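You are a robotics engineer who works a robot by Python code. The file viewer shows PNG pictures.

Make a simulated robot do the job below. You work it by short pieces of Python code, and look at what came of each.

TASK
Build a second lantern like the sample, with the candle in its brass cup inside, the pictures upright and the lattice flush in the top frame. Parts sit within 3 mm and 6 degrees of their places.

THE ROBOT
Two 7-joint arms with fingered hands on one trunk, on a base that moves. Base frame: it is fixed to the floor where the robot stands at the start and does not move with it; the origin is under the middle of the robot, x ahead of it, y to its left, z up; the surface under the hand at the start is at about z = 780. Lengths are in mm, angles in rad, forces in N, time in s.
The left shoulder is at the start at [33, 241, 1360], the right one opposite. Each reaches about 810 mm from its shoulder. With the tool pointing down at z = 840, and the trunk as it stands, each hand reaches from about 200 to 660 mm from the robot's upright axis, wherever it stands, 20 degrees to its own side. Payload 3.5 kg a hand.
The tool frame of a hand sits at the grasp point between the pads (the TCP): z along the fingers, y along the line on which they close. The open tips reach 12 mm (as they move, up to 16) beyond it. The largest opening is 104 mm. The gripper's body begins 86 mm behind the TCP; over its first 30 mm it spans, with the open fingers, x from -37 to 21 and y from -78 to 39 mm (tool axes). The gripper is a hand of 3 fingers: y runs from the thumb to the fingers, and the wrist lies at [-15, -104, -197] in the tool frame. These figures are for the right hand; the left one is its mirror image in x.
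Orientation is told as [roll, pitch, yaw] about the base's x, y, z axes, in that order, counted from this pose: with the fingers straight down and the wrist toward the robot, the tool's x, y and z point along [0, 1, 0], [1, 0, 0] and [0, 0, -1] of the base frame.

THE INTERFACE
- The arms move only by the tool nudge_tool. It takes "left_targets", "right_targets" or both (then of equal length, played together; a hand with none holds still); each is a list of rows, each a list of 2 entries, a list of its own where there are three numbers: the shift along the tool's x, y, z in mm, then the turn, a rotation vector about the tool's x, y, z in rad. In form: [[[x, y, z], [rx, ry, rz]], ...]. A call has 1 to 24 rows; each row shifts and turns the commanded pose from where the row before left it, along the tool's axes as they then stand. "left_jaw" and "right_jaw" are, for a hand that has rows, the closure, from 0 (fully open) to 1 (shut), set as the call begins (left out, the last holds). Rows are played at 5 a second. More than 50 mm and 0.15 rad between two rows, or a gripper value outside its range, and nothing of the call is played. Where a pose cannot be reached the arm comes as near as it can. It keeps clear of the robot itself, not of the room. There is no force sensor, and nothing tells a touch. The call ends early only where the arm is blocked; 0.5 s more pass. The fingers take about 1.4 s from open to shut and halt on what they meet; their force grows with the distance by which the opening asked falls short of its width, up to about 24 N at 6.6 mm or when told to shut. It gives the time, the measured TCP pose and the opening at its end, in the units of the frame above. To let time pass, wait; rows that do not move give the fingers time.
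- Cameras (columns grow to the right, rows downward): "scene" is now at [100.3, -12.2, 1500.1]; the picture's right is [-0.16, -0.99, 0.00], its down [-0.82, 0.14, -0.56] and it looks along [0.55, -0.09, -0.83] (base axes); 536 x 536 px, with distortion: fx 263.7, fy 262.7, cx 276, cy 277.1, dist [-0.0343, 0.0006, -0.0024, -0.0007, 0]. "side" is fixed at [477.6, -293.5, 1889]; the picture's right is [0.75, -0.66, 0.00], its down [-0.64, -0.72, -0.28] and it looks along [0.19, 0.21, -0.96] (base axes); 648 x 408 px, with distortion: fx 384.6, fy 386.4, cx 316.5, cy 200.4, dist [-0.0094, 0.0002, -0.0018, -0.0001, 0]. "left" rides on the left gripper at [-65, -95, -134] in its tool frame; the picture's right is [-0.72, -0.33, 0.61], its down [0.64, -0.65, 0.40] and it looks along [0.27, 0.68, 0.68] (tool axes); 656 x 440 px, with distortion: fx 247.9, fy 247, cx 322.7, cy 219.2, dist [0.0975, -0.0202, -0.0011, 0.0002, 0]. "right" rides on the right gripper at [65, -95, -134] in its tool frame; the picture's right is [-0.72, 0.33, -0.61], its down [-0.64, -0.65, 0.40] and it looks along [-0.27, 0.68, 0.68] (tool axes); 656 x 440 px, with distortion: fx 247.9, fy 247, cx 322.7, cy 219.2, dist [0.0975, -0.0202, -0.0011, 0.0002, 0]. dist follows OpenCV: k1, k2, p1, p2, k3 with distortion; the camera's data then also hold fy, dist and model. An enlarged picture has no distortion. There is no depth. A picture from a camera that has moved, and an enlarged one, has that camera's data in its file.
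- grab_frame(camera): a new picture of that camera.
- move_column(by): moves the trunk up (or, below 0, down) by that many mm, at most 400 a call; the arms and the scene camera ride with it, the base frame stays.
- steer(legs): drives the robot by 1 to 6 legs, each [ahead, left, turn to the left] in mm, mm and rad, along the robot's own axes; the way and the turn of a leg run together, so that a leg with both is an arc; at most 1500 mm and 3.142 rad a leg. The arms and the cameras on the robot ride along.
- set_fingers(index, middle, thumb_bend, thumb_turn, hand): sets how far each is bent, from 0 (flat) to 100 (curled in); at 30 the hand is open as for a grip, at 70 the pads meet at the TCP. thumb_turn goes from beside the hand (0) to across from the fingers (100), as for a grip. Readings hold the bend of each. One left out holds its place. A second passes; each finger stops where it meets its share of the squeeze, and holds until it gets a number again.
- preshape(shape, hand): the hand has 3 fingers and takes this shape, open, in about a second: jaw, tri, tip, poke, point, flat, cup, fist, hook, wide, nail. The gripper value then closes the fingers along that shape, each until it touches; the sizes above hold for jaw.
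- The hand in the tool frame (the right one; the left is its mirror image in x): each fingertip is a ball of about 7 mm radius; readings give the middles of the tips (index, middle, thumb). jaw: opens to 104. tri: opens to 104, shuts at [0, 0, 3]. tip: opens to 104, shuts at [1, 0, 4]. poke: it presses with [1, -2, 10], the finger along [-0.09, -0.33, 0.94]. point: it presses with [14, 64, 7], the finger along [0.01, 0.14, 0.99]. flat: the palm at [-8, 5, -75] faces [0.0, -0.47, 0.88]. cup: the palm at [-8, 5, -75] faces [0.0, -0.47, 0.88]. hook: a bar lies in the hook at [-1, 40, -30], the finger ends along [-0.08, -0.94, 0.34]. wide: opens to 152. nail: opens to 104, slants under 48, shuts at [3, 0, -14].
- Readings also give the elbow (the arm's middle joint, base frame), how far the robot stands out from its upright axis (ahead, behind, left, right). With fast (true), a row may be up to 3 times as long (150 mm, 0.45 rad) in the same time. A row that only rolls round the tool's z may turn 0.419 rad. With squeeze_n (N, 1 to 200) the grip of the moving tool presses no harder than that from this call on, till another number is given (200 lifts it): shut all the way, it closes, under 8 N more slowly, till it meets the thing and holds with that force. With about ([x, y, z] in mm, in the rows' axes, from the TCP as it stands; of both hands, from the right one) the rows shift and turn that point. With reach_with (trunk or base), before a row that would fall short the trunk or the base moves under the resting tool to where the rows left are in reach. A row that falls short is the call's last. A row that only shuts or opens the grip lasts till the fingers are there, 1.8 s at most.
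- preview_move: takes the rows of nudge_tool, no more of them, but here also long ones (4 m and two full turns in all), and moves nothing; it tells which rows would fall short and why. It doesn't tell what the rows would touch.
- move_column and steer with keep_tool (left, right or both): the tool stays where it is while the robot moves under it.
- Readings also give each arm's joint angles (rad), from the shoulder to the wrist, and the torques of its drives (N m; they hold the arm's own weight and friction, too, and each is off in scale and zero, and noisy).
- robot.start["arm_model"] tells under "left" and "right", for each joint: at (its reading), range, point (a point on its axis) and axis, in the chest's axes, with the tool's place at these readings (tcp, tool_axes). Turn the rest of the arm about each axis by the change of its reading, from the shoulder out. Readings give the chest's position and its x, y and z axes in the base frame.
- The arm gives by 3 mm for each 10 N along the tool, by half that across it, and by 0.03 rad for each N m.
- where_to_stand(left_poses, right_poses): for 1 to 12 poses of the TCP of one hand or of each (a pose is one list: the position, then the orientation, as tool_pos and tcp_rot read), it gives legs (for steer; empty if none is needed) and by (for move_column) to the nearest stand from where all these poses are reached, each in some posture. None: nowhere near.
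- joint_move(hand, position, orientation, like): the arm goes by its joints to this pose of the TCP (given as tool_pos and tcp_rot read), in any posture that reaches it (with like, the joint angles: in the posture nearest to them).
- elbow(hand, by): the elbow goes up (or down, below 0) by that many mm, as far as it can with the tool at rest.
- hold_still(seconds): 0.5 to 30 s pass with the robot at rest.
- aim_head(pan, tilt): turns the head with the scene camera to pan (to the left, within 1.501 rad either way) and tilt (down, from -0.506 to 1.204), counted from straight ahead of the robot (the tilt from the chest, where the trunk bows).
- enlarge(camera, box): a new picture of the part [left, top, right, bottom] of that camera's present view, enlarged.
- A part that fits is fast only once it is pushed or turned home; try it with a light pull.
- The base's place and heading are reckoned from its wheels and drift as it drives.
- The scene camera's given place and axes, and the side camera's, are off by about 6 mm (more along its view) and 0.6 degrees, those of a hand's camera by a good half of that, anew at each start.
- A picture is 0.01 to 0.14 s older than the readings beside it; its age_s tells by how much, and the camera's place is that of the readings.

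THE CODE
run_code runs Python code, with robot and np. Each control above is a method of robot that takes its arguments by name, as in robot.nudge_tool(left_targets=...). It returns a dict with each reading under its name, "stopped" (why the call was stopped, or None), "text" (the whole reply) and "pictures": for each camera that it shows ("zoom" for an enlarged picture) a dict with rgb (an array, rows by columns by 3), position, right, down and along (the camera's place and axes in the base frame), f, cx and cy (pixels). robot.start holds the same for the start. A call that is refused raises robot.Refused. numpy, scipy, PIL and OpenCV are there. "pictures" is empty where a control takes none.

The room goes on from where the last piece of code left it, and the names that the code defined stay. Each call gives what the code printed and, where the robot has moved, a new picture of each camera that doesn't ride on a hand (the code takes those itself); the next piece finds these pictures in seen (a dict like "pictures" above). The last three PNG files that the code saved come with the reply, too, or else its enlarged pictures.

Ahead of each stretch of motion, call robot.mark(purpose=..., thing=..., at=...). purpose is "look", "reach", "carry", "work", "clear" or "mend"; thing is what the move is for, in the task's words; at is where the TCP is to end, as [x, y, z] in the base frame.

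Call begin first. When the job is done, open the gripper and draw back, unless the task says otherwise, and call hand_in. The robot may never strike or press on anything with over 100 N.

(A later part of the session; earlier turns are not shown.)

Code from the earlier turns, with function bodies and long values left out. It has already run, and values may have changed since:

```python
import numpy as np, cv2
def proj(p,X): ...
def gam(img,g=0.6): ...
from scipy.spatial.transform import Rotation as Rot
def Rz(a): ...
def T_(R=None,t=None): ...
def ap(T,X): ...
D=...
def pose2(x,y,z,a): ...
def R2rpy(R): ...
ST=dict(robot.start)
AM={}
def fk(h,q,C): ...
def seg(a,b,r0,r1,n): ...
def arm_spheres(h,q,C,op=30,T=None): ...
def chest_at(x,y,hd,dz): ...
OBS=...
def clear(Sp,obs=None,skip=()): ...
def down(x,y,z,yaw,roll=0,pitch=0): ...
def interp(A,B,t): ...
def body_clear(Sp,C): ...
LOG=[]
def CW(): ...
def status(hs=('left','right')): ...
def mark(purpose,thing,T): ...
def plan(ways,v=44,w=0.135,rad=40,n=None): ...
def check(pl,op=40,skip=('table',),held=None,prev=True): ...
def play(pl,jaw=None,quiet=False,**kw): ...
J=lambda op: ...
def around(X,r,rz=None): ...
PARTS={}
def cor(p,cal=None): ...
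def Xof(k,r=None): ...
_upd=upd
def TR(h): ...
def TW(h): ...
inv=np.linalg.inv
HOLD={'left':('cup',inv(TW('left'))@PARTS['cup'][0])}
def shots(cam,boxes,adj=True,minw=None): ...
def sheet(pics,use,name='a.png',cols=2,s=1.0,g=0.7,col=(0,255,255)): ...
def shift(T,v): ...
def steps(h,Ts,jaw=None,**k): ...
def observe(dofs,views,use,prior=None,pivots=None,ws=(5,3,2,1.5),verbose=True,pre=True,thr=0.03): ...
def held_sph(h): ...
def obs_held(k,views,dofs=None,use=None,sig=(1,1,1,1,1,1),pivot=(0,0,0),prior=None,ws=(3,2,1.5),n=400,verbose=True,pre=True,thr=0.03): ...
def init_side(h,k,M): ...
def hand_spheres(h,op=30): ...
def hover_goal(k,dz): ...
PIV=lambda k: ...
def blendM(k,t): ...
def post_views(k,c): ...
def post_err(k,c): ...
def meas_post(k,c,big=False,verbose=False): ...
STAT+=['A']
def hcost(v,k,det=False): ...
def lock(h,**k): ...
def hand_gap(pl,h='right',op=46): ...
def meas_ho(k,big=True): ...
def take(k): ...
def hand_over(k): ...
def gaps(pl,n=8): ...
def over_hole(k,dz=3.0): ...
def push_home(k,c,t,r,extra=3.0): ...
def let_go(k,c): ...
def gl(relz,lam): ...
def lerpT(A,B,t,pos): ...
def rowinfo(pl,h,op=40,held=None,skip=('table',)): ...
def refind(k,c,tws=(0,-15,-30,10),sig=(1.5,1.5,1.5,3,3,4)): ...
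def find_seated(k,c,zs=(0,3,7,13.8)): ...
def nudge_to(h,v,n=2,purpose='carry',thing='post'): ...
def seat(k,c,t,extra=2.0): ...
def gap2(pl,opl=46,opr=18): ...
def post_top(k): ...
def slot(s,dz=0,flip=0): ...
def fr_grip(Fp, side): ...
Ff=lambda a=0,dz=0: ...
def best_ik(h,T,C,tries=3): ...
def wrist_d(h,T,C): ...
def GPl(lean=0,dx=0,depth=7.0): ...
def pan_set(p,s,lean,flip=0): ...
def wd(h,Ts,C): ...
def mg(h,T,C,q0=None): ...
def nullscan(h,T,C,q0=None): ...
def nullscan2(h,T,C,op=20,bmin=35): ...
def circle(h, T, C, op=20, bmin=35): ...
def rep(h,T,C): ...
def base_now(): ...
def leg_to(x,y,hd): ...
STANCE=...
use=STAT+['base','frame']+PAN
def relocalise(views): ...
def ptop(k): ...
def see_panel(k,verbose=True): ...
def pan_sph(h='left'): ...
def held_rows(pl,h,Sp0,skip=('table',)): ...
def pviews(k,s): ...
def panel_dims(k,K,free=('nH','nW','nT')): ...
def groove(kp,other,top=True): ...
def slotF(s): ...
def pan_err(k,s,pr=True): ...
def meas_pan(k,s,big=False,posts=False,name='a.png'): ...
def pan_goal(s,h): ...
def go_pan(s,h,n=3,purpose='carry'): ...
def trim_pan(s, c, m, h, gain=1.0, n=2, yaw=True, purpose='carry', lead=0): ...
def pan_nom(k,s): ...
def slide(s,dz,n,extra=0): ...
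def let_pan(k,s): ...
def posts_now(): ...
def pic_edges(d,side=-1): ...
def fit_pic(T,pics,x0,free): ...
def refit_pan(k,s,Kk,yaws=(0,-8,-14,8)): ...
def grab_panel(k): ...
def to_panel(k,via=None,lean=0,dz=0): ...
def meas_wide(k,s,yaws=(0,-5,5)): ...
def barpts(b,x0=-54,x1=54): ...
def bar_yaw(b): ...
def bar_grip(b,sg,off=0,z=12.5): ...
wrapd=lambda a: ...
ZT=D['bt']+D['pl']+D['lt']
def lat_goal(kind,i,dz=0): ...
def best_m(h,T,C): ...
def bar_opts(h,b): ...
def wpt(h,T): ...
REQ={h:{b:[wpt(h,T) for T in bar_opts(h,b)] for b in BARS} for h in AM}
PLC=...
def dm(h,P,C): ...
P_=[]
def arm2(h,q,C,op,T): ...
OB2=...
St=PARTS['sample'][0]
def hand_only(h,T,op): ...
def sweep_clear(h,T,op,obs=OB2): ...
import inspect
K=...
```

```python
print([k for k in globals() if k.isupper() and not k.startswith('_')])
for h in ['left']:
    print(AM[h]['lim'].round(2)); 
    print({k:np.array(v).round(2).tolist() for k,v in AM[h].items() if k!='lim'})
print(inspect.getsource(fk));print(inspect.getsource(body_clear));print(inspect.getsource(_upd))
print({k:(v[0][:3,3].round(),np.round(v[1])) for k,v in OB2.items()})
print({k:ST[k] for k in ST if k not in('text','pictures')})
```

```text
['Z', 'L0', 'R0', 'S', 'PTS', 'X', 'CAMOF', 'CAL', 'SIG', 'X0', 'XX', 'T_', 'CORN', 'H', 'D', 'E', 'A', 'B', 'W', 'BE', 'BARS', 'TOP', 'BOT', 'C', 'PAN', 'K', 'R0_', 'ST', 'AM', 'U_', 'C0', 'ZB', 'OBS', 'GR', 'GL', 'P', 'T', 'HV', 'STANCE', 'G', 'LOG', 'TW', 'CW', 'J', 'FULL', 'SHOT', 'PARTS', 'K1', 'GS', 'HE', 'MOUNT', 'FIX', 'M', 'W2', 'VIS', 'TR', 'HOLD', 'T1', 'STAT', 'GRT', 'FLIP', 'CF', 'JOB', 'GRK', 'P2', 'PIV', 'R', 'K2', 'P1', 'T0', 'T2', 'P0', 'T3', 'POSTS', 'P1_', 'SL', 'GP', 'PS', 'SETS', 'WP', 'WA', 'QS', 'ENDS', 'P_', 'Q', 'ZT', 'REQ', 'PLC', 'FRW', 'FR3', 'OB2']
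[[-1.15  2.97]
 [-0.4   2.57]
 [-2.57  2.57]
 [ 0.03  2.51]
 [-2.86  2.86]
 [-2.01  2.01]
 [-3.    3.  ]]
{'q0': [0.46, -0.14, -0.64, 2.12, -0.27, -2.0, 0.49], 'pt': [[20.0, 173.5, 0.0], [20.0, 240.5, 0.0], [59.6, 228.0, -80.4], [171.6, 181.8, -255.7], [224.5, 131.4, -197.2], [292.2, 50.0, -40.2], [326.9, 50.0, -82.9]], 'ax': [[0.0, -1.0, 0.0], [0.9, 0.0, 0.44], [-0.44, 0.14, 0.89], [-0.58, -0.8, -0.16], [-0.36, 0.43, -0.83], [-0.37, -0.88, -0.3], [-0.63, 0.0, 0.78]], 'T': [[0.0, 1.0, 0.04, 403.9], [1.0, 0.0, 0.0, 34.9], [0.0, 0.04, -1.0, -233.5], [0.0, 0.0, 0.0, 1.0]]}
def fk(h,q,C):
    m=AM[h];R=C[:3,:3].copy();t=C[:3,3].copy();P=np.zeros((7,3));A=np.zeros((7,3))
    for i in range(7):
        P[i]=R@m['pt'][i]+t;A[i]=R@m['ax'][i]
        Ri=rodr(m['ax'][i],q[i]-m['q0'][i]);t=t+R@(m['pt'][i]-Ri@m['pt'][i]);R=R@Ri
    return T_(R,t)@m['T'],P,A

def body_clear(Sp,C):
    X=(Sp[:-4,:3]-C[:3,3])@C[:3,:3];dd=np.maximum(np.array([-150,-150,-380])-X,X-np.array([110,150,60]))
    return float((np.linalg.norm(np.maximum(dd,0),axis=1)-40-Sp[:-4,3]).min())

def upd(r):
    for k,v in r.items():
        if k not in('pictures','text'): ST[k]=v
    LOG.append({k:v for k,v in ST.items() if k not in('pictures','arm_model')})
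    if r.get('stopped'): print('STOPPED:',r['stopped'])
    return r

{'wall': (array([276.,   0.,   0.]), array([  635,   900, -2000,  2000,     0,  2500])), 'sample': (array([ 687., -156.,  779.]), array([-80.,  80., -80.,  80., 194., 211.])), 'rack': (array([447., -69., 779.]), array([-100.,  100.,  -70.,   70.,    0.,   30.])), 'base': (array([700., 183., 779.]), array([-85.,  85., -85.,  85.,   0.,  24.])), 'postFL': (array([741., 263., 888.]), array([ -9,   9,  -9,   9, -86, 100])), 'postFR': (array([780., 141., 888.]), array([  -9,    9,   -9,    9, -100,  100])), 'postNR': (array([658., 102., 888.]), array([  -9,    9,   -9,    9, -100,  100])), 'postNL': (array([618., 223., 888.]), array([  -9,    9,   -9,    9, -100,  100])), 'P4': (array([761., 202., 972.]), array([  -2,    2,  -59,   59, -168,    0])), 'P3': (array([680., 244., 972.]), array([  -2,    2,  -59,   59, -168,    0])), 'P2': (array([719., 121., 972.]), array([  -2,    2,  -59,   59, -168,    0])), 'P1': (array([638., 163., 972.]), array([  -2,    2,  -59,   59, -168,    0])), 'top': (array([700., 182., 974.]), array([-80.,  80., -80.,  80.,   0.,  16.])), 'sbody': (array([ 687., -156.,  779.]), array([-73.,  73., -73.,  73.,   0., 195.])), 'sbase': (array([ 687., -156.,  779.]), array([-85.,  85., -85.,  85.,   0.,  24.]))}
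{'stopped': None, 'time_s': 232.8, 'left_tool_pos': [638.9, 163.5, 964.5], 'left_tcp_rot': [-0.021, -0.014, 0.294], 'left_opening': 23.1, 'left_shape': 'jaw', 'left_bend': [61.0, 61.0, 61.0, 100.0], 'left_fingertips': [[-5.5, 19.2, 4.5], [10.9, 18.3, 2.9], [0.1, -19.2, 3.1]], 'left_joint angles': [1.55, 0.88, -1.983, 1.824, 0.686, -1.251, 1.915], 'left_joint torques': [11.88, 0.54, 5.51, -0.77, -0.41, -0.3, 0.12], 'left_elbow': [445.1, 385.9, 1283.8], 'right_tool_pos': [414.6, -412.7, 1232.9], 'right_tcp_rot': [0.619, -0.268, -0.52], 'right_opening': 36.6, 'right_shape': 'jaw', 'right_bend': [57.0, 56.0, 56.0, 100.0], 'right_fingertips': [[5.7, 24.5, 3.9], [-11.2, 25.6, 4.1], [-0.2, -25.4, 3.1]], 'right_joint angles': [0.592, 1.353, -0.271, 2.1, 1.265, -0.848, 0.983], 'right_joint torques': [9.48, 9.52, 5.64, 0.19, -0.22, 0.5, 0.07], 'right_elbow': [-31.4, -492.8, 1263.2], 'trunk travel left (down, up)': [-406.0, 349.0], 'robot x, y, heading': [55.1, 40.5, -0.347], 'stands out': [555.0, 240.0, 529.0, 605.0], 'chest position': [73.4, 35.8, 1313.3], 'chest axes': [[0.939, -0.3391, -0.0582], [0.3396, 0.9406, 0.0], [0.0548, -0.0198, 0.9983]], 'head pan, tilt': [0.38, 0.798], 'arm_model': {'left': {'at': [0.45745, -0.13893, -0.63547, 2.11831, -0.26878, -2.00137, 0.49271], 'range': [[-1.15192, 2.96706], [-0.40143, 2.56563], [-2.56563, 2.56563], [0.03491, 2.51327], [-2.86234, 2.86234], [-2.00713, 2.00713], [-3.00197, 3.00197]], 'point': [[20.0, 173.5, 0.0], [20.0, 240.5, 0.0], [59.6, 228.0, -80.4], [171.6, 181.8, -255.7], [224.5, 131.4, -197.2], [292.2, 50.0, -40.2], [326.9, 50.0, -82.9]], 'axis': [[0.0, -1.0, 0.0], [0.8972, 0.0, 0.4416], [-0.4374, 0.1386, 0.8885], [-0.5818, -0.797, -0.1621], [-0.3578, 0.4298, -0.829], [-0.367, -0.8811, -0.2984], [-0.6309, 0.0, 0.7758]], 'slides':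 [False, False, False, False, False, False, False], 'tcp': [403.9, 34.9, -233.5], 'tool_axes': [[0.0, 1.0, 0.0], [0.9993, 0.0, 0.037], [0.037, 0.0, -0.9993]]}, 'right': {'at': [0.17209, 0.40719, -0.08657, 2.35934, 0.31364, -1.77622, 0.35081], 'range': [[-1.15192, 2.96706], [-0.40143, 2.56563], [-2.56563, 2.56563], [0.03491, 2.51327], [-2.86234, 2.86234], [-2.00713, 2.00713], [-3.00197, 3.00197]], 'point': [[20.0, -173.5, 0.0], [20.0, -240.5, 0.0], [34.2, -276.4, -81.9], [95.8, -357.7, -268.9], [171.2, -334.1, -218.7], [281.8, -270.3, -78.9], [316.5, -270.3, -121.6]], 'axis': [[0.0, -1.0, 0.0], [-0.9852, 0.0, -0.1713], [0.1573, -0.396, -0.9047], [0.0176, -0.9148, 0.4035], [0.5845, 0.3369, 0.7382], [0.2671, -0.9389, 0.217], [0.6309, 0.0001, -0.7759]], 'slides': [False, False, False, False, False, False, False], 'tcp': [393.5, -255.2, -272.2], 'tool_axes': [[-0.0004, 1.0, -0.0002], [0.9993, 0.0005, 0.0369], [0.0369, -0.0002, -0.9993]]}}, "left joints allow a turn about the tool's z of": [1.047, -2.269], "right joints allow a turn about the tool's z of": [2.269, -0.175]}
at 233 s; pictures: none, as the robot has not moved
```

```python
seen_=set();rows=[]
for L in LOG:
    for h in('left','right'):
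        if h+'_bend' not in L: continue
        key=(h,L[h+'_shape'],tuple(L[h+'_bend']))
        if key in seen_: continue
        seen_.add(key);rows.append((h,L[h+'_shape'],L[h+'_bend'],L[h+'_fingertips'],L[h+'_opening']))
for r in sorted(rows,key=lambda r:(r[0],str(r[1]),r[2][0])): print(r[0][0],r[1],[int(x) for x in r[2]],str(r[3]).replace(' ',''),r[4])
print(REQ,PLC)
```

```text
8
l fingers [66, 66, 69, 100] [[-6.4,12.7,5.0],[11.7,11.5,4.1],[-1.1,-6.8,1.9]] 5.7
l fingers [68, 69, 70, 100] [[-6.0,9.0,3.9],[10.8,8.2,4.0],[-0.7,-7.9,3.4]] 3.0
l fingers [68, 69, 71, 100] [[-5.3,8.5,5.7],[10.7,9.2,2.7],[-0.8,-6.8,3.0]] 2.2
l fingers [70, 70, 71, 100] [[-6.9,7.5,4.0],[11.4,7.8,3.7],[0.5,-6.9,2.4]] 1.6
l fingers [70, 70, 70, 100] [[-6.2,7.6,2.5],[11.8,7.2,3.8],[-0.1,-9.7,2.4]] 1.8
l fingers [71, 71, 69, 100] [[-5.2,5.1,2.9],[10.3,5.6,2.4],[1.3,-11.0,3.0]] 2.2
l fingers [71, 70, 69, 100] [[-6.1,5.9,2.7],[11.2,6.5,3.7],[1.0,-8.5,3.2]] 1.4
l jaw [30, 30, 30, 97] [[-5.8,58.2,2.3],[10.5,58.7,3.1],[0.0,-59.4,1.8]] 103.6
l jaw [30, 33, 35, 98] [[-5.9,58.2,2.5],[10.6,54.2,4.6],[0.3,-59.1,2.7]] 96.0
l jaw [43, 43, 44, 99] [[-5.8,41.9,3.6],[10.9,42.1,4.0],[0.3,-42.5,4.0]] 68.8
l jaw [47, 46, 47, 100] [[-6.6,38.6,3.7],[10.7,38.6,2.6],[0.2,-39.4,3.1]] 60.4
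l jaw [49, 48, 50, 100] [[-6.0,34.5,3.8],[11.5,34.9,3.8],[0.5,-36.0,2.4]] 54.1
l jaw [49, 48, 49, 100] [[-6.0,34.5,3.8],[11.5,34.9,3.8],[0.5,-36.0,2.4]] 54.1
l jaw [51, 48, 50, 100] [[-6.3,32.2,4.4],[11.0,35.6,3.5],[-0.6,-32.9,2.4]] 53.3
l jaw [51, 51, 50, 100] [[-6.3,32.2,4.4],[11.6,31.5,4.0],[-0.6,-32.9,2.4]] 51.3
l jaw [52, 52, 53, 100] [[-5.5,31.0,3.0],[11.2,31.1,4.3],[-0.5,-28.1,2.8]] 45.8
l jaw [52, 50, 52, 100] [[-6.0,29.8,3.7],[11.5,33.8,3.7],[-0.4,-31.8,3.4]] 48.6
l jaw [52, 52, 52, 100] [[-6.0,29.8,3.7],[10.6,29.7,3.6],[-0.3,-30.8,3.4]] 46.1
l jaw [54, 55, 54, 100] [[-5.4,26.8,4.0],[10.9,26.9,4.5],[0.1,-29.6,3.4]] 40.7
l jaw [54, 55, 55, 100] [[-5.4,26.8,4.0],[10.9,26.9,4.5],[0.1,-29.6,3.4]] 40.0
l jaw [55, 56, 55, 100] [[-5.4,26.8,4.0],[10.9,26.9,4.5],[0.9,-29.2,3.0]] 40.0
l jaw [55, 55, 55, 100] [[-5.5,25.9,4.4],[10.8,25.9,4.6],[-0.1,-27.1,3.4]] 38.2
l jaw [57, 60, 55, 100] [[-5.9,25.5,3.7],[11.0,20.4,4.1],[-0.5,-28.3,3.3]] 34.8
l jaw [59, 60, 57, 100] [[-5.8,21.6,2.9],[11.8,19.5,3.8],[-0.2,-24.6,2.6]] 28.7
l jaw [59, 61, 57, 100] [[-5.9,21.2,4.4],[11.2,19.1,4.6],[-0.2,-24.6,2.6]] 29.3
l jaw [60, 61, 61, 100] [[-6.5,19.2,4.3],[10.9,19.3,4.2],[-0.1,-19.5,3.1]] 24.2
l jaw [61, 61, 61, 100] [[-6.3,18.5,4.0],[11.4,19.2,4.4],[-0.3,-20.9,3.1]] 23.5
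l jaw [61, 61, 62, 100] [[-6.4,18.8,4.1],[10.0,18.7,3.6],[-0.1,-20.3,2.2]] 21.7
l jaw [64, 71, 63, 100] [[-5.8,13.6,5.0],[11.1,7.5,2.1],[0.1,-16.5,3.2]] 11.7
l jaw [64, 63, 63, 100] [[-5.6,14.7,3.8],[10.6,15.9,4.0],[0.5,-15.5,3.4]] 17.3
l jaw [65, 71, 63, 100] [[-4.3,12.9,5.0],[10.8,6.3,2.4],[0.4,-16.3,2.9]] 11.9
l jaw [65, 71, 64, 100] [[-6.5,12.9,4.7],[10.8,6.3,2.4],[1.1,-13.7,2.3]] 11.2
l jaw [65, 66, 65, 100] [[-5.7,14.1,3.9],[11.0,14.0,3.1],[0.7,-15.3,3.1]] 13.3
l jaw [66, 71, 64, 100] [[-5.0,12.3,4.6],[10.4,5.9,1.5],[0.4,-13.8,2.4]] 10.9
l jaw [66, 70, 63, 100] [[-6.5,12.9,4.7],[10.7,7.6,2.6],[-0.1,-16.5,2.8]] 12.1
l jaw [67, 68, 63, 100] [[-5.7,11.4,4.0],[11.0,10.6,4.3],[-0.3,-18.1,3.6]] 13.4
l jaw [67, 71, 63, 100] [[-6.3,11.4,4.4],[9.2,6.6,2.1],[0.4,-15.6,2.0]] 12.6
l jaw [68, 68, 63, 100] [[-5.7,11.4,4.0],[11.6,10.5,4.2],[0.3,-16.8,2.6]] 12.0
l jaw [69, 70, 70, 100] [[-7.4,7.2,4.6],[10.9,7.7,4.9],[-0.8,-7.6,2.5]] 0.0
l jaw [70, 70, 70, 100] [[-7.4,7.2,4.6],[11.6,6.7,3.9],[-0.8,-7.6,2.5]] 0.0
l jaw [70, 70, 69, 100] [[-6.7,5.4,4.7],[11.1,7.0,3.1],[-0.6,-9.3,3.1]] 0.3
l jaw [71, 70, 69, 100] [[-7.5,3.9,4.1],[11.0,7.9,3.4],[0.8,-9.6,3.0]] 0.4
l tip [31, 90, 33, 97] [[0.5,57.2,2.7],[8.5,-3.7,-43.1],[0.0,-59.0,2.7]] 95.2
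l tip [31, 93, 33, 97] [[-0.1,55.8,2.5],[8.9,-4.1,-47.2],[0.0,-59.0,2.7]] 95.2
l tip [50, 93, 49, 100] [[-0.3,32.7,4.4],[8.4,-3.8,-48.1],[-0.1,-32.6,3.3]] 52.2
l tip [50, 93, 51, 100] [[0.7,32.3,4.4],[8.4,-3.8,-48.1],[-0.1,-32.6,3.3]] 49.9
l tip [50, 93, 50, 100] [[0.0,33.4,4.0],[8.9,-3.5,-48.4],[-0.4,-33.5,2.9]] 51.9
l tip [51, 93, 50, 100] [[0.7,32.8,4.0],[8.9,-3.5,-48.4],[-0.4,-33.5,2.9]] 51.6
l tip [53, 93, 54, 100] [[0.1,29.1,4.5],[8.8,-4.3,-47.1],[0.0,-30.6,2.6]] 44.2
l tip [54, 93, 53, 100] [[-0.2,27.9,3.9],[8.7,-4.0,-47.7],[0.2,-29.2,3.1]] 43.7
l tip [65, 100, 66, 100] [[-0.7,11.2,4.1],[9.0,-3.1,-59.1],[0.0,-13.3,2.9]] 11.6
l tip [65, 97, 65, 100] [[-0.7,11.2,4.1],[9.3,-3.0,-52.9],[0.0,-13.3,2.9]] 11.2
l tip [65, 96, 65, 100] [[-0.4,13.4,3.8],[9.4,-3.7,-51.2],[0.0,-13.3,2.9]] 12.6
l tip [66, 99, 66, 100] [[-0.9,11.8,2.8],[8.1,-2.8,-56.2],[-2.0,-11.9,2.5]] 11.9
l tip [66, 98, 66, 100] [[-0.9,11.8,2.8],[7.6,-2.4,-54.5],[-2.0,-11.9,2.5]] 11.9
l tip [66, 100, 66, 100] [[-1.6,11.8,4.7],[7.9,-2.3,-59.4],[0.0,-13.0,3.3]] 11.7
l tip [66, 96, 64, 100] [[-0.9,11.7,3.6],[9.2,-4.2,-51.8],[-0.2,-14.4,2.0]] 14.0
l tip [66, 100, 65, 100] [[-0.9,11.7,3.6],[9.7,-2.9,-57.2],[0.0,-13.3,2.9]] 11.3
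l tip [67, 100, 65, 100] [[-1.3,12.0,3.0],[9.2,-3.3,-57.9],[0.7,-12.2,1.9]] 15.8
l tip [67, 100, 67, 100] [[-3.9,11.1,3.9],[8.3,-1.8,-58.3],[-0.7,-10.6,2.6]] 9.7
l tip [67, 100, 66, 100] [[-0.5,10.8,4.0],[8.3,-1.8,-58.3],[-0.7,-10.6,2.6]] 9.8
l tip [68, 99, 65, 100] [[-1.3,12.1,3.1],[9.1,-3.8,-55.1],[-2.5,-10.3,1.2]] 16.0
l tip [68, 100, 67, 100] [[-9.6,10.1,4.0],[8.3,-1.8,-58.3],[2.4,-9.2,1.8]] 9.7
r fingers [64, 63, 68, 100] [[5.9,13.8,4.5],[-11.7,14.0,6.3],[-2.4,-13.4,3.0]] 12.4
r fingers [64, 63, 66, 100] [[5.8,12.6,5.2],[-11.2,12.5,6.7],[0.7,-15.5,3.5]] 13.2
r fingers [64, 60, 68, 100] [[5.9,13.2,4.5],[-10.1,14.0,10.1],[-2.6,-14.3,3.7]] 13.2
r fingers [66, 64, 69, 100] [[5.3,10.7,5.2],[-12.6,13.2,6.1],[-1.0,-14.1,4.6]] 12.0
r fingers [67, 66, 67, 100] [[5.1,11.5,3.5],[-11.4,11.2,5.7],[2.0,-16.9,4.3]] 12.8
r fingers [70, 71, 70, 100] [[5.5,9.1,2.5],[-7.1,8.2,1.5],[1.1,-19.0,5.4]] 13.8
r fingers [71, 71, 70, 100] [[7.1,8.1,1.9],[-5.8,7.1,1.4],[1.1,-20.0,4.6]] 13.4
r jaw [30, 30, 30, 97] [[6.0,58.8,3.2],[-10.7,59.1,3.7],[-0.1,-59.2,2.0]] 103.6
r jaw [49, 49, 52, 100] [[5.3,34.3,4.1],[-10.7,33.7,4.4],[0.1,-35.1,2.9]] 52.4
r jaw [49, 50, 50, 100] [[5.3,34.3,4.1],[-11.0,32.6,3.3],[0.1,-35.1,2.9]] 53.8
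r jaw [51, 51, 50, 100] [[6.0,32.4,3.8],[-10.8,31.4,4.1],[-1.5,-35.1,1.7]] 51.0
r jaw [51, 51, 51, 100] [[6.0,32.4,3.8],[-10.8,31.4,4.1],[0.2,-33.1,3.0]] 49.4
r jaw [51, 50, 51, 100] [[6.6,31.8,4.3],[-11.8,31.3,4.1],[0.2,-33.9,2.8]] 48.5
r jaw [53, 53, 53, 100] [[6.2,28.9,5.4],[-11.8,28.8,4.4],[-0.9,-30.2,3.3]] 43.7
r jaw [55, 56, 55, 100] [[6.3,27.2,3.9],[-11.2,24.6,3.6],[-0.7,-27.5,2.4]] 37.7
r jaw [57, 56, 56, 100] [[5.7,24.5,3.9],[-11.2,25.6,4.1],[-0.2,-25.4,3.1]] 36.6
r jaw [60, 58, 63, 100] [[5.9,20.1,5.1],[-10.8,21.5,5.4],[-1.2,-19.8,2.7]] 20.2
r jaw [65, 64, 62, 100] [[5.7,14.3,2.6],[-10.2,15.7,3.5],[0.2,-14.9,1.8]] 19.6
r jaw [67, 69, 62, 100] [[3.8,10.4,4.0],[-9.8,8.6,4.4],[0.5,-17.0,3.1]] 8.6
r jaw [67, 68, 62, 100] [[3.8,10.4,4.0],[-11.9,9.6,4.7],[-1.2,-16.2,2.4]] 8.6
r jaw [68, 68, 62, 100] [[6.1,10.5,4.0],[-11.3,10.4,4.5],[-0.3,-17.2,3.2]] 13.0
{'left': {'u1': [array([861.89, 454.47, 988.44])], 'u2': [array([432.67, 181.2 , 988.44])], 'u3': [array([789.25,  94.48, 988.44])], 'u4': [array([802.27,  62.74, 988.44])], 'd1': [array([699.43, 435.27, 988.44])], 'd2': [array([756.63, 105.65, 988.44])], 'd3': [array([434.01, 240.12, 988.44])], 'd4': [array([467.9 , 243.5 , 988.44])]}, 'right': {'u1': [array([838.99, 247.73, 988.44])], 'u2': [array([388.64, -22.08, 988.44])], 'u3': [array([ 747.13, -109.21,  988.44])], 'u4': [array([740.69,  -4.46, 988.44])], 'd1': [array([614.37, 245.45, 988.44])], 'd2': [array([762.8 ,  76.29, 988.44])], 'd3': [array([431.08, 210.26, 988.44])], 'd4': [array([394.43,  48.91, 988.44])]}} {'left': {'u': [array([ 564.66,  154.08, 1186.71]), array([ 564.68,  154.04, 1226.71]), array([ 627.62,  174.54, 1186.7 ]), array([ 627.63,  174.5 , 1226.7 ])], 'd': [array([ 692.04,  254.25, 1186.77]), array([ 692.05,  254.21, 1226.77]), array([ 671.58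,  317.21, 1186.85]), array([ 671.59,  317.16, 1226.85])]}, 'right': {'u': [array([ 573.93,  125.55, 1186.67]), array([ 573.95,  125.51, 1226.67]), array([ 636.89,  146.01, 1186.67]), array([ 636.9 ,  145.96, 1226.67])], 'd': [array([ 756.32,   56.44, 1186.52]), array([ 756.34,   56.39, 1226.52]), array([ 735.86,  119.39, 1186.6 ]), array([ 735.88,  119.35, 1226.6 ])]}}
at 233 s; pictures: none, as the robot has not moved
```

```python
import time
def full(h,T,C,op=20,obs=OB2):
    d=wrist_d(h,T,C)
    if d>572 or d<240: return (-1,'d%d'%d)
    o=circle(h,T,C,op)
    if not o: return (-1,'none d%d'%d)
    best=None
    for m,j,b,q,el in o:
        c=clear(arm2(h,q,C,op,T),obs);s=min(m/0.15,c[0]/12,b/35,2)+0.02*min(m/0.15,3)
        if best is None or s>best[0]: best=(s,'m%.2f(j%d) b%d c%d(%s,%d) d%d ez%d'%(m,j,b,c[0],c[1],c[2],d,el[2]),q)
    return best
t0=time.time()
Tfr=Ff(0,0)@down(-67.3,0,15.7,0)
def plc(kind,i,h,dz=0):
    y=18 if kind=='u' else (-72 if h=='left' else 108)
    p=ap(lat_goal(kind,i,dz),[0,0,12.5]);return down(*p,y)
noTop={k:v for k,v in OB2.items() if k in('wall','sample','sbody','sbase','rack')}
for st in [(138,350,20),(134,300,10),(130,250,10),(126,200,0),(120,135,0)]:
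  for dz in (-50,-150,-250):
    C=chest_at(*st,dz)
    print(st,dz,'frame',full('right',Tfr,C,obs=noTop)[1],'| R plc',full('right',plc('u',0,'right'),C,obs=noTop)[1][:12],full('right',plc('u',3,'right'),C,obs=noTop)[1][:12],'| u1 R',full('right',bar_grip('u1',1),C)[1],'| u2 R',full('right',bar_grip('u2',1),C)[1][:12],'L',full('left',bar_grip('u2',-1),C)[1][:12])
print(time.time()-t0)
```

```text
(138, 350, 20) -50 frame m0.25(j4) b151 c223(sample,2) d300 ez1262 | R plc m0.37(j4) b1 m0.63(j4) b2 | u1 R d663 | u2 R m0.45(j7) b1 L d617
(138, 350, 20) -150 frame m0.05(j4) b125 c218(sample,45) d248 ez1223 | R plc m0.17(j4) b1 m0.42(j4) b2 | u1 R d593 | u2 R m0.23(j4) b1 L none d563
(138, 350, 20) -250 frame d236 | R plc m0.11(j4) b1 m0.35(j4) b1 | u1 R m0.56(j5) b205 c-15(postFL,33) d535 ez1069 | u2 R d227 L none d525
(134, 300, 10) -50 frame m0.42(j4) b157 c190(sample,46) d341 ez1163 | R plc m0.56(j4) b1 m0.81(j6) b1 | u1 R d713 | u2 R m0.56(j4) b9 L m-0.08(j2) b
(134, 300, 10) -150 frame m0.21(j4) b131 c127(sample,50) d289 ez1095 | R plc m0.34(j4) b1 m0.53(j6) b1 | u1 R d646 | u2 R m0.15(j4) b8 L m0.05(j2) b4
(134, 300, 10) -250 frame m0.14(j4) b85 c46(sample,50) d271 ez1041 | R plc m0.27(j4) b1 m0.45(j6) b1 | u1 R d590 | u2 R d188 L m0.02(j2) b-
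(130, 250, 10) -50 frame m0.48(j4) b147 c175(sample,46) d354 ez1160 | R plc m0.62(j4) b1 m0.77(j6) b1 | u1 R d731 | u2 R m0.52(j4) b7 L m0.11(j2) b3
(130, 250, 10) -150 frame m0.27(j4) b125 c90(sample,50) d303 ez1063 | R plc m0.41(j4) b1 m0.49(j6) b1 | u1 R d664 | u2 R m0.11(j4) b6 L m0.23(j2) b1
(130, 250, 10) -250 frame m0.19(j4) b91 c49(sample,50) d285 ez1047 | R plc m0.33(j4) b1 m0.47(j6) b1 | u1 R d610 | u2 R d168 L m0.19(j2) b-
(126, 200, 0) -50 frame m0.63(j6) b128 c177(sample,46) d414 ez1150 | R plc m0.70(j6) b1 m0.54(j2) b1 | u1 R d790 | u2 R m0.61(j4) b2 L m0.47(j2) b5
(126, 200, 0) -150 frame m0.48(j6) b136 c128(sample,50) d369 ez1102 | R plc m0.49(j6) b1 m0.55(j6) b1 | u1 R d728 | u2 R m0.19(j4) b1 L m0.56(j2) b3
(126, 200, 0) -250 frame m0.47(j4) b109 c117(sample,50) d351 ez1116 | R plc m0.48(j6) b1 m0.49(j6) b1 | u1 R d678 | u2 R d193 L m0.44(j4) b0
(120, 135, 0) -50 frame m0.58(j2) b113 c174(sample,46) d448 ez1156 | R plc m0.51(j2) b1 m0.37(j2) b1 | u1 R d821 | u2 R m0.67(j4) b1 L m0.68(j2) b5
(120, 135, 0) -150 frame m0.47(j6) b134 c124(sample,50) d406 ez1108 | R plc m0.50(j6) b1 m0.45(j2) b1 | u1 R d761 | u2 R m0.25(j4) b- L m0.56(j4) b3
(120, 135, 0) -250 frame m0.48(j6) b112 c120(sample,50) d389 ez1125 | R plc m0.49(j6) b1 m0.46(j2) b1 | u1 R d713 | u2 R d214 L m0.27(j4) b5
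17.61143445968628
at 233 s; pictures: none, as the robot has not moved
```

```python
Fp=PARTS['frame'][0]
def fr_grip(Fp,side=0,z=15.7): return Fp@T_(Rz(side*np.pi/2))@down(-67.3,3,z,0)
Gf=fr_grip(Fp)
S3=(126,200,-3)
toG2=base_now()@inv(pose2(S3[0],S3[1],0,S3[2]))
Lpark=toG2@down(560,375,1065,-55)
TL=TW('left')
pl=plan({'left':[shift(TL,[0,0,80]),Lpark],'right':[shift(Gf,[15,-10,170]),shift(Gf,[0,0,38])]},rad={'left':25,'right':70})
check(pl,op=40,skip=('table',))
rowinfo(pl,'left',op=24)
print([gap2(pl) if False else None])
for T in pl['left'][:6]: print(T[:3,3],np.degrees(R2rpy(T[:3,:3])))
for st in [S3]:
  for dz in (-50,-150,-250):
    C=chest_at(*st,dz)
    print(dz,'frame',full('right',fr_grip(Ff()),C,obs=noTop)[1],'| Lplc',full('left',plc('u',0,'left'),C,obs=noTop)[1],full('left',plc('u',1,'left'),C,obs=noTop)[1],'| u2',full('left',bar_grip('u2',-1),C)[1],'| u1',full('left',PARTS['u1'][0]@T_(Rot.from_rotvec([0,-0.35,0]).as_matrix(),[0,0,12.5])@down(0,0,0,-90),C)[1])
```

```text
left 15 rows; clear (18.5, 'P1', 15, 0) held - ikerr 0.0 margin 0.37 elbow z 1289 [ 1.64  1.12 -1.76  2.1   1.42 -0.77  0.11]
right 15 rows; clear (27.6, 'frame', 15, 14) held - ikerr 0.0 margin 0.25 elbow z 1133 [ 0.11  1.   -0.75  1.95  0.32 -0.73  0.72]
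every row is in reach
0 [638. 162. 983.] m 0.62 [ 1.57  0.91 -1.95  1.86  0.71 -1.28  1.87] (11.2, 'P1', 15) 
1 [ 638.  162. 1019.] m 0.61 [ 1.63  0.94 -1.9   1.91  0.78 -1.34  1.82] (39.8, 'P1', 24) 
2 [ 631.  157. 1046.] m 0.54 [ 1.67  0.98 -1.87  1.97  0.81 -1.34  1.72] (62.2, 'postNR', 15) 
3 [ 621.  150. 1047.] m 0.50 [ 1.67  1.02 -1.86  2.02  0.79 -1.28  1.62] (60.4, 'postNR', 15) 
4 [ 611.  143. 1049.] m 0.46 [ 1.66  1.05 -1.85  2.06  0.79 -1.22  1.51] (59.3, 'postNR', 15) 
5 [ 602.  136. 1051.] m 0.43 [ 1.66  1.08 -1.84  2.09  0.8  -1.15  1.4 ] (60.7, 'postNR', 15) 
6 [ 592.  130. 1052.] m 0.40 [ 1.65  1.1  -1.83  2.11  0.82 -1.09  1.28] (65.2, 'postNR', 15) 
7 [ 582.  123. 1054.] m 0.39 [ 1.65  1.12 -1.82  2.13  0.85 -1.02  1.15] (69.8, 'postNR', 24) 
8 [ 572.  116. 1056.] m 0.38 [ 1.65  1.14 -1.81  2.14  0.91 -0.95  1.01] (75.3, 'postNR', 24) 
9 [ 562.  109. 1057.] m 0.37 [ 1.65  1.15 -1.81  2.14  0.97 -0.89  0.86] (82.9, 'postNR', 24) 
10 [ 553.  102. 1059.] m 0.38 [ 1.65  1.15 -1.8   2.14  1.06 -0.84  0.7 ] (92.2, 'postNR', 24) 
11 [ 543.   95. 1061.] m 0.38 [ 1.65  1.15 -1.8   2.13  1.16 -0.8   0.53] (102.8, 'postNR', 24) 
12 [ 533.   88. 1063.] m 0.40 [ 1.65  1.14 -1.79  2.12  1.27 -0.78  0.35] (114.5, 'postNR', 24) 
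13 [ 525.   82. 1064.] m 0.41 [ 1.65  1.13 -1.78  2.1   1.37 -0.77  0.19] (125.0, 'postNR', 24) 
14 [ 520.   79. 1065.] m 0.42 [ 1.64  1.12 -1.76  2.1   1.42 -0.77  0.11] (130.8, 'postNR', 24) 
[None]
[637.63 161.77 964.48] [-1.23 -0.9  16.49]
[637.63 161.77 983.41] [-1.23 -0.9  16.49]
[ 637.63  161.77 1019.15] [-1.23 -0.9  16.49]
[ 630.93  157.06 1045.64] [-1.14 -0.91 11.43]
[ 621.14  150.17 1047.33] [-0.99 -0.91  4.04]
[ 611.34  143.28 1049.02] [-0.85 -0.89 -3.36]
-50 frame m0.65(j6) b123 c182(sample,46) d427 ez1152 | Lplc m0.48(j6) b130 c199(sample,33) d485 ez1219 m0.47(j6) b124 c195(wall,18) d498 ez1197 | u2 m0.52(j2) b50 c34(rack,18) d477 ez1119 | u1 d688
-150 frame m0.45(j6) b134 c126(sample,50) d383 ez1088 | Lplc m0.46(j6) b126 c199(sample,33) d446 ez1226 m0.50(j6) b130 c195(wall,18) d458 ez1227 | u2 m0.62(j2) b32 c34(rack,18) d398 ez1020 | u1 d618
-250 frame m0.50(j6) b111 c125(sample,50) d365 ez1119 | Lplc m0.48(j6) b113 c199(sample,33) d429 ez1224 m0.45(j6) b118 c195(wall,18) d441 ez1208 | u2 m0.39(j4) b0 c34(rack,18) d334 ez1107 | u1 m0.73(j4) b177 c62(base,8) d559 ez1014
at 233 s; pictures: scene, side
```

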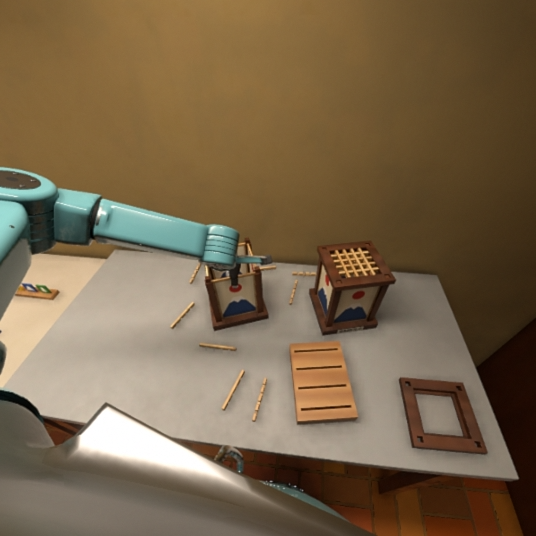

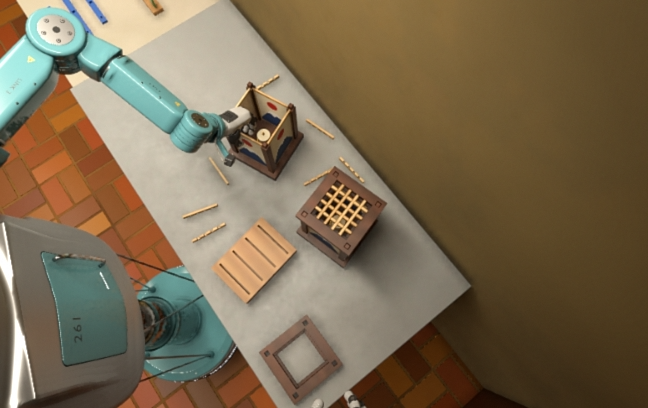

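```python
mark('reach','top frame',Gf)
play(pl,jaw={'right':J(46)})
use=STAT+['base']
K=observe({'frame':'xyc'},{'right':['frame',around(Gf[:3,3],40,20) if False else ap(Fp,[[-80,-30,0],[-54,30,16],[-80,30,0],[-54,-30,16]])],'side':['frame']},use+['frame'],prior={'frame':0.5})
print(PARTS['frame'][0][:3,3],bar_yaw('frame'));print('TW',TW('right')[:3,3],'TR',TR('right')[:3,3],'goal',fr_grip(PARTS['frame'][0])[:3,3])
sheet(K,['frame'],'a.png')
```

```text
left at [ 520.74   74.82 1064.56] [  0.19   0.1  -71.79] err [ 0.47 -4.43 -0.2 ] [ 0.16 -0.13  0.32] open 23.1 elb [416.3, 439.2, 1336.8]
right at [ 305.77 -346.19  833.48] [-0.01 -0.08 -4.69] err [ 0.65 -0.64  0.84] [-0.02 -0.08 -0.26] open 46.0 elb [-42.1, -433.1, 1133.2]
  ri:541/611(0.12) ri:453/489(0.26) si:807/811(0.23)
  frame.x=-0.07(0.07)  frame.y=0.04(0.05)  frame.c=0.03(0.05)
   right adj [ 0.18  0.04 -0.05] [-1.15  2.33 -0.52] sd 0.40
[ 371.92 -353.7   778.94] -4.399194545362239
TW [ 304.79 -344.73  833.16] TR [ 305.77 -346.19  833.48] goal [ 305.05 -345.55  794.64]
at 236 s; pictures: scene, side, a.png
```

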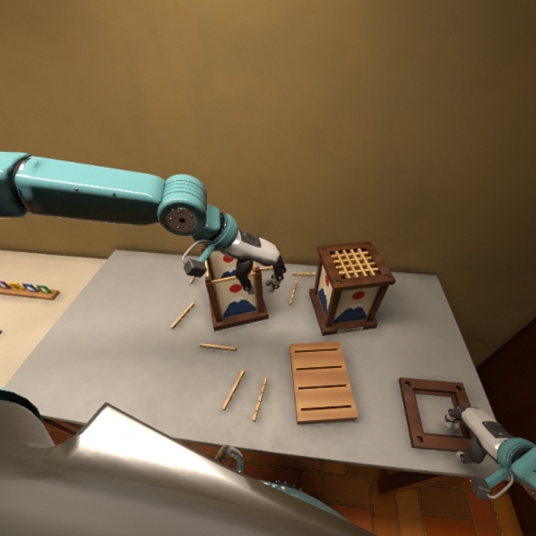

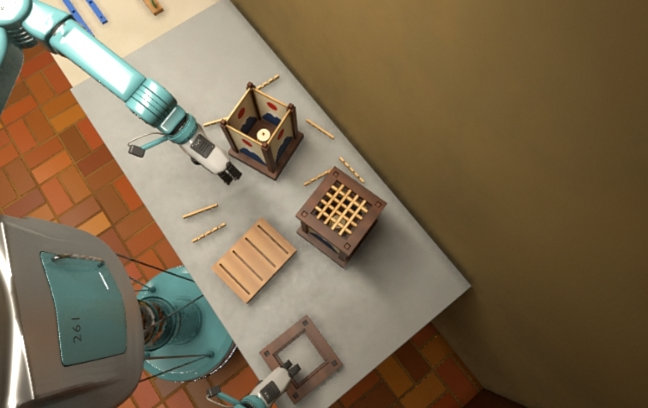

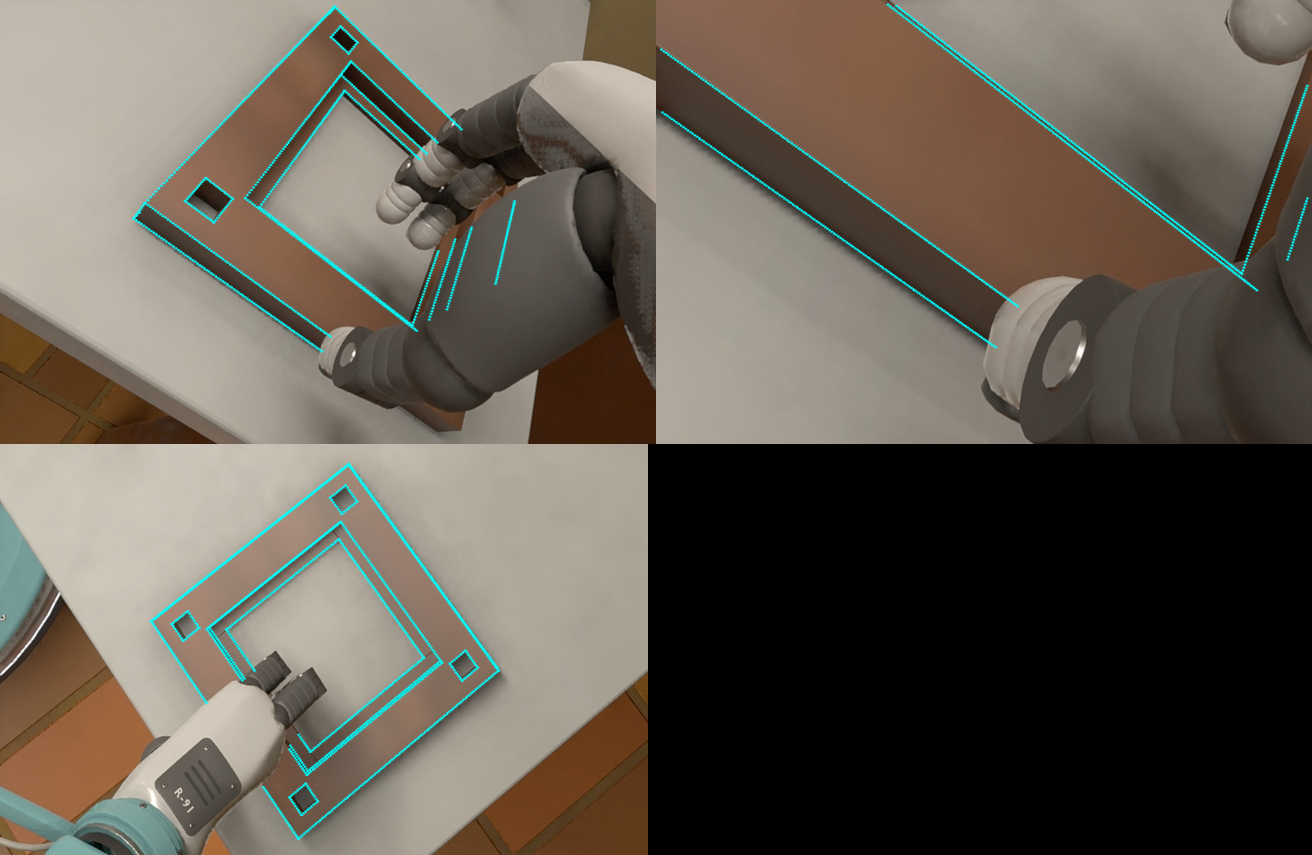

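```python
def fr_grip(Fp,side=0,z=14.0,pitch=-5): return Fp@T_(Rz(side*np.pi/2))@down(-67.6,3,z,0,0,pitch)
Gf=fr_grip(PARTS['frame'][0]);T0=TW('right')
mark('reach','top frame',Gf)
steps('right',[interp(T0,Gf,s) for s in (0.4,0.8,1.0)])
K=observe({'frame':'xyc'},{'right':['frame',ap(Fp,[[-80,-30,0],[-54,30,16],[-80,30,0],[-54,-30,16]])],'side':['frame']},use+['frame'],prior={'frame':0.2})
Fi=inv(PARTS['frame'][0]);print('TW',TW('right')[:3,3],'TR',TR('right')[:3,3],'goal',Gf[:3,3]);print('tips in frame',ap(Fi@TW('right'),np.array(ST['right_fingertips'])))
sheet(K[:2],['frame'],'a.png')
```

```text
right at [ 305.68 -345.3   793.68] [ 0.16 -4.89 -4.41] err [0.93 0.22 0.74] [0.17 0.1  0.01] open 46.3 elb [-54.8, -410.1, 1112.7]
  ri:448/505(0.10) ri:293/402(0.08) si:816/817(0.25)
  frame.x=-0.02(0.06)  frame.y=-0.00(0.05)  frame.c=0.04(0.05)
   right adj [-0.03  0.08 -0.05] [-0.83  1.1  -0.05] sd 0.31
TW [ 303.54 -345.76  793.74] TR [ 305.68 -345.3   793.68] goal [ 304.75 -345.52  792.94]
tips in frame [[ -38.63    8.38   13.28]
 [ -38.45   -7.82   13.77]
 [-100.16    3.08    8.7 ]]
at 237 s; pictures: scene, side, a.png
```

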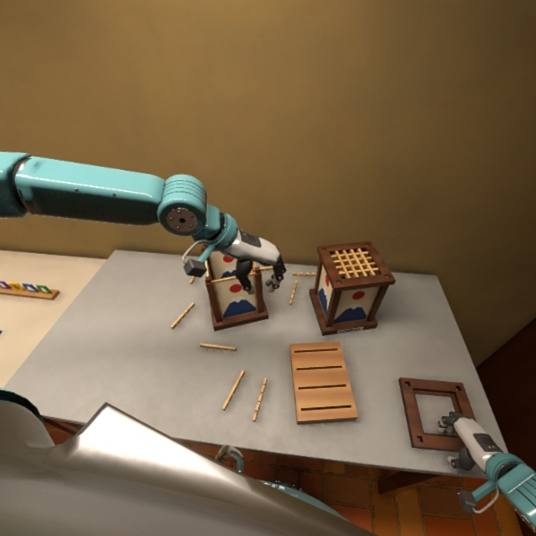

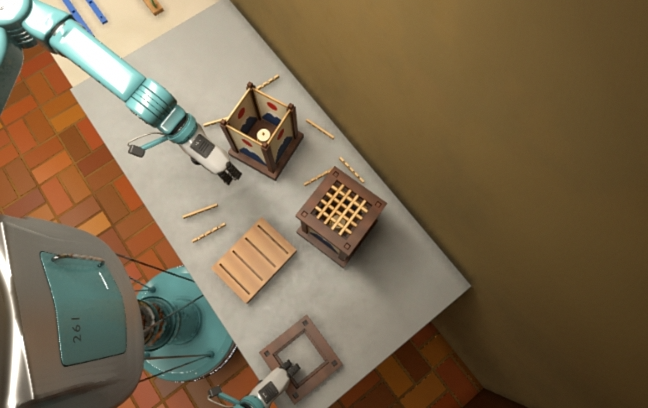

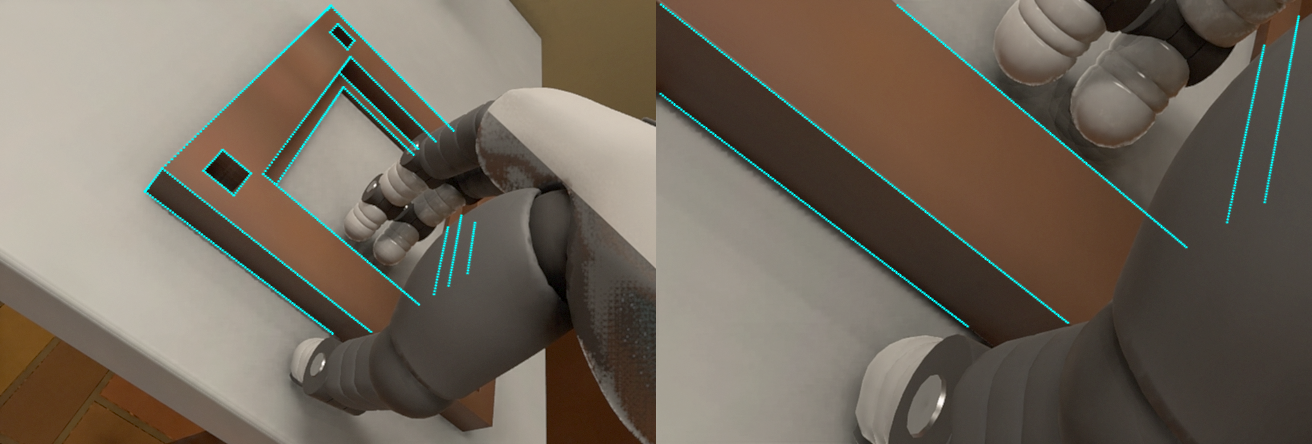

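```python
T0=TW('right');T1=shift(T0,[1.5,0,-1.3]);mark('reach','top frame',T1)
steps('right',[T1],jaw=J(30),squeeze_n=200)
lock('right',index=65,middle=65,thumb_bend=65)
K=observe({'frame':'xyzabc'},{'right':['frame',ap(Fp,[[-80,-30,0],[-54,30,16],[-80,30,0],[-54,-30,16]])],'side':['frame'],'scene':['frame']},use+['frame'],prior={'frame':2})
Fi=inv(PARTS['frame'][0]);print('TW',TW('right')[:3,3],'TR',TR('right')[:3,3]);print('tips in frame',ap(Fi@TW('right'),np.array(ST['right_fingertips'])))
print(PARTS['frame'][0])
sheet(K[:2],['frame'],'a.png')
```

```text
right at [ 306.19 -344.9   793.58] [ 0.05 -4.49 -4.41] err [1.14 0.85 1.13] [ 0.    0.41 -0.13] open 39.9 elb [-55.9, -411.2, 1111.8]
right [[3.4, 16.7, 4.0], [-12.6, 16.2, 4.9], [-1.7, -20.1, 4.8]] [62.0, 63.0, 63.0, 100.0] 22.5 t 239.6
  ri:413/466(0.09) ri:196/289(0.07) si:811/812(0.23) sc:925/952(0.15)
  frame.x=-0.17(0.09)  frame.y=-0.01(0.06)  frame.z=0.09(0.55)  frame.a=0.12(0.10)  frame.b=-0.03(0.11)  frame.c=0.04(0.05)
   right adj [-0.02  0.07  0.03] [-0.54  0.71 -0.53] sd 0.53
   scene adj [ 0.03 -0.09 -0.02] [-0.58 -0.54 -1.35] sd 1.13
TW [ 306.27 -345.01  794.42] TR [ 307.58 -345.51  795.18]
tips in frame [[-48.95   7.19  12.88]
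 [-49.34  -8.81  11.95]
 [-85.53   2.03   8.87]]
[[   1.      0.08   -0.    371.73]
 [  -0.08    1.     -0.   -353.71]
 [   0.      0.      1.    779.03]
 [   0.      0.      0.      1.  ]]
at 240 s; pictures: scene, side, a.png
```

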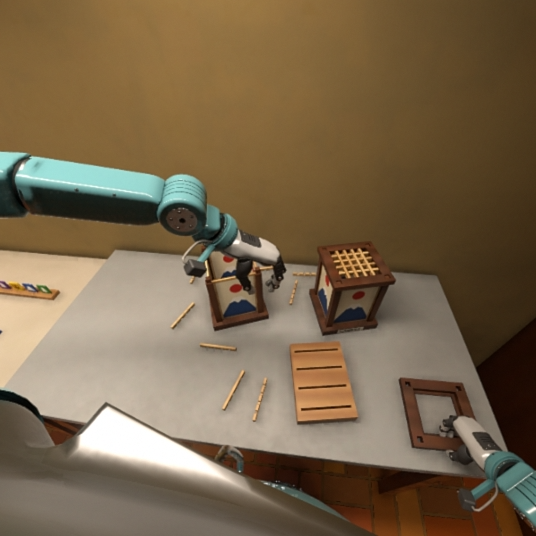

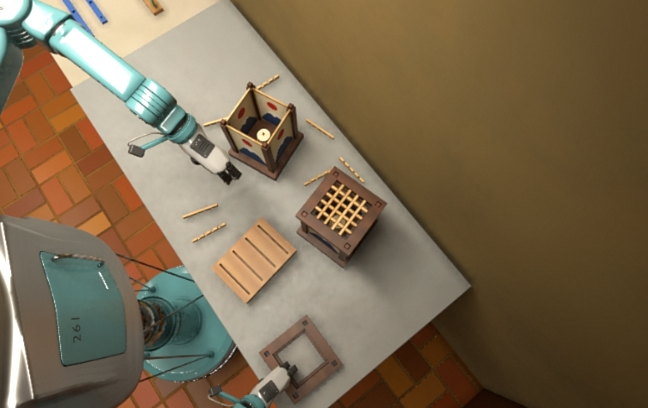

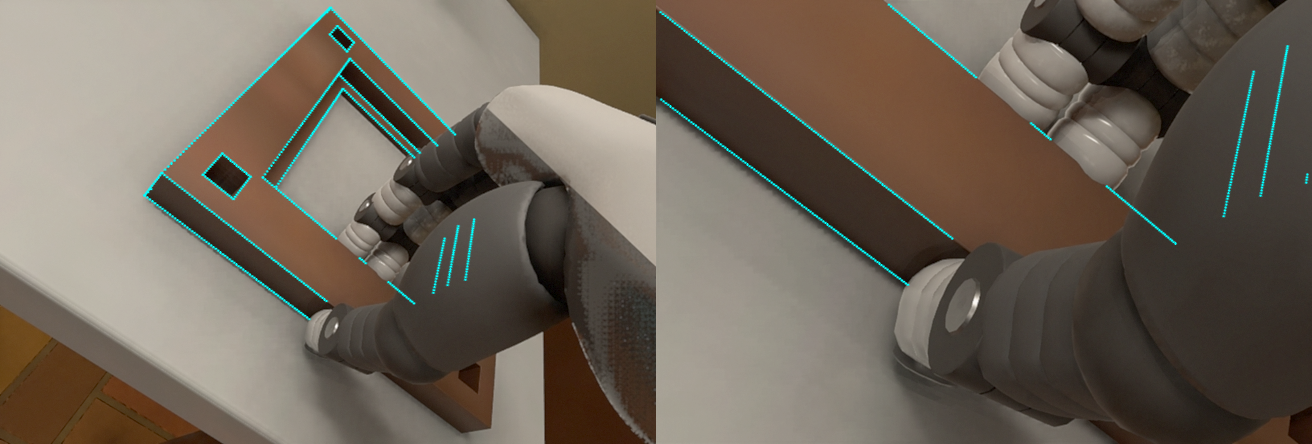

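```python
HOLD['right']=('frame',inv(TW('right'))@PARTS['frame'][0]);M0=HOLD['right'][1].copy()
OBS.pop('frame',None)
T0=TW('right');mark('carry','top frame',fr_grip(Ff()))
steps('right',[shift(T0,[0,0,z]) for z in (5,13,23,30)])
def held_rep(h):
    k,M=HOLD[h];P=PARTS[k][0];print(k,'at',P[:3,3],'rpy',np.degrees(Rot.from_matrix(P[:3,:3]).as_euler('xyz')),'| tips in part',ap(inv(M),np.array(ST[h+'_fingertips'])).round(1).tolist())
K=obs_held('frame',{'right':['frame',ap(Fp,[[-80,-30,30],[-54,30,46],[-80,30,30],[-54,-30,46]])],'side':['frame',Xof('rack')],'scene':['frame',Xof('rack')]},use=STAT+['base'],sig=(1,1,2,2,4,2),pivot=(-67,0,10),n=600,pre=False)
held_rep('right');print(ST['right_fingertips'],ST['right_opening'],ST['right_bend'])
sheet([K[0],K[1],K[2],K[4]],['frame'],'a.png')
```

```text
right at [ 307.18 -344.5   822.08] [ 0.16 -4.72 -4.35] err [ 0.91  0.51 -2.34] [ 0.09  0.3  -0.1 ] open 21.2 elb [-55.7, -422.6, 1120.3]
  coarse frame [-0.71  0.69 -2.    0.7   7.23  7.  ] score 0.234 from 0.103
  ri:489/547(0.19) ri:195/295(0.09) si:742/743(0.23) si:772/778(0.25) sc:857/896(0.14) sc:574/583(0.13)
  frame.x=0.08(0.07)  frame.y=0.57(0.06)  frame.z=0.24(0.35)  frame.a=-2.34(0.08)  frame.b=-0.10(0.08)  frame.c=-0.05(0.03)
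   right adj [-0.08  0.01 -0.06] [-0.46  0.67  0.56] sd 0.38
   scene adj [-0.    0.02 -0.02] [-1.65 -0.77 -0.63] sd 0.77
frame at [ 370.3  -344.36  796.33] rpy [-0.99  7.43  2.32] | tips in part [[-50.6, 9.0, 16.1], [-50.5, -7.8, 14.8], [-85.3, 2.6, 9.4]]
[[8.6, 16.1, 4.6], [-8.1, 18.0, 5.7], [-2.0, -18.2, 3.9]] 21.2 [61.0, 60.0, 65.0, 100.0]
at 241 s; pictures: scene, side, a.png
```

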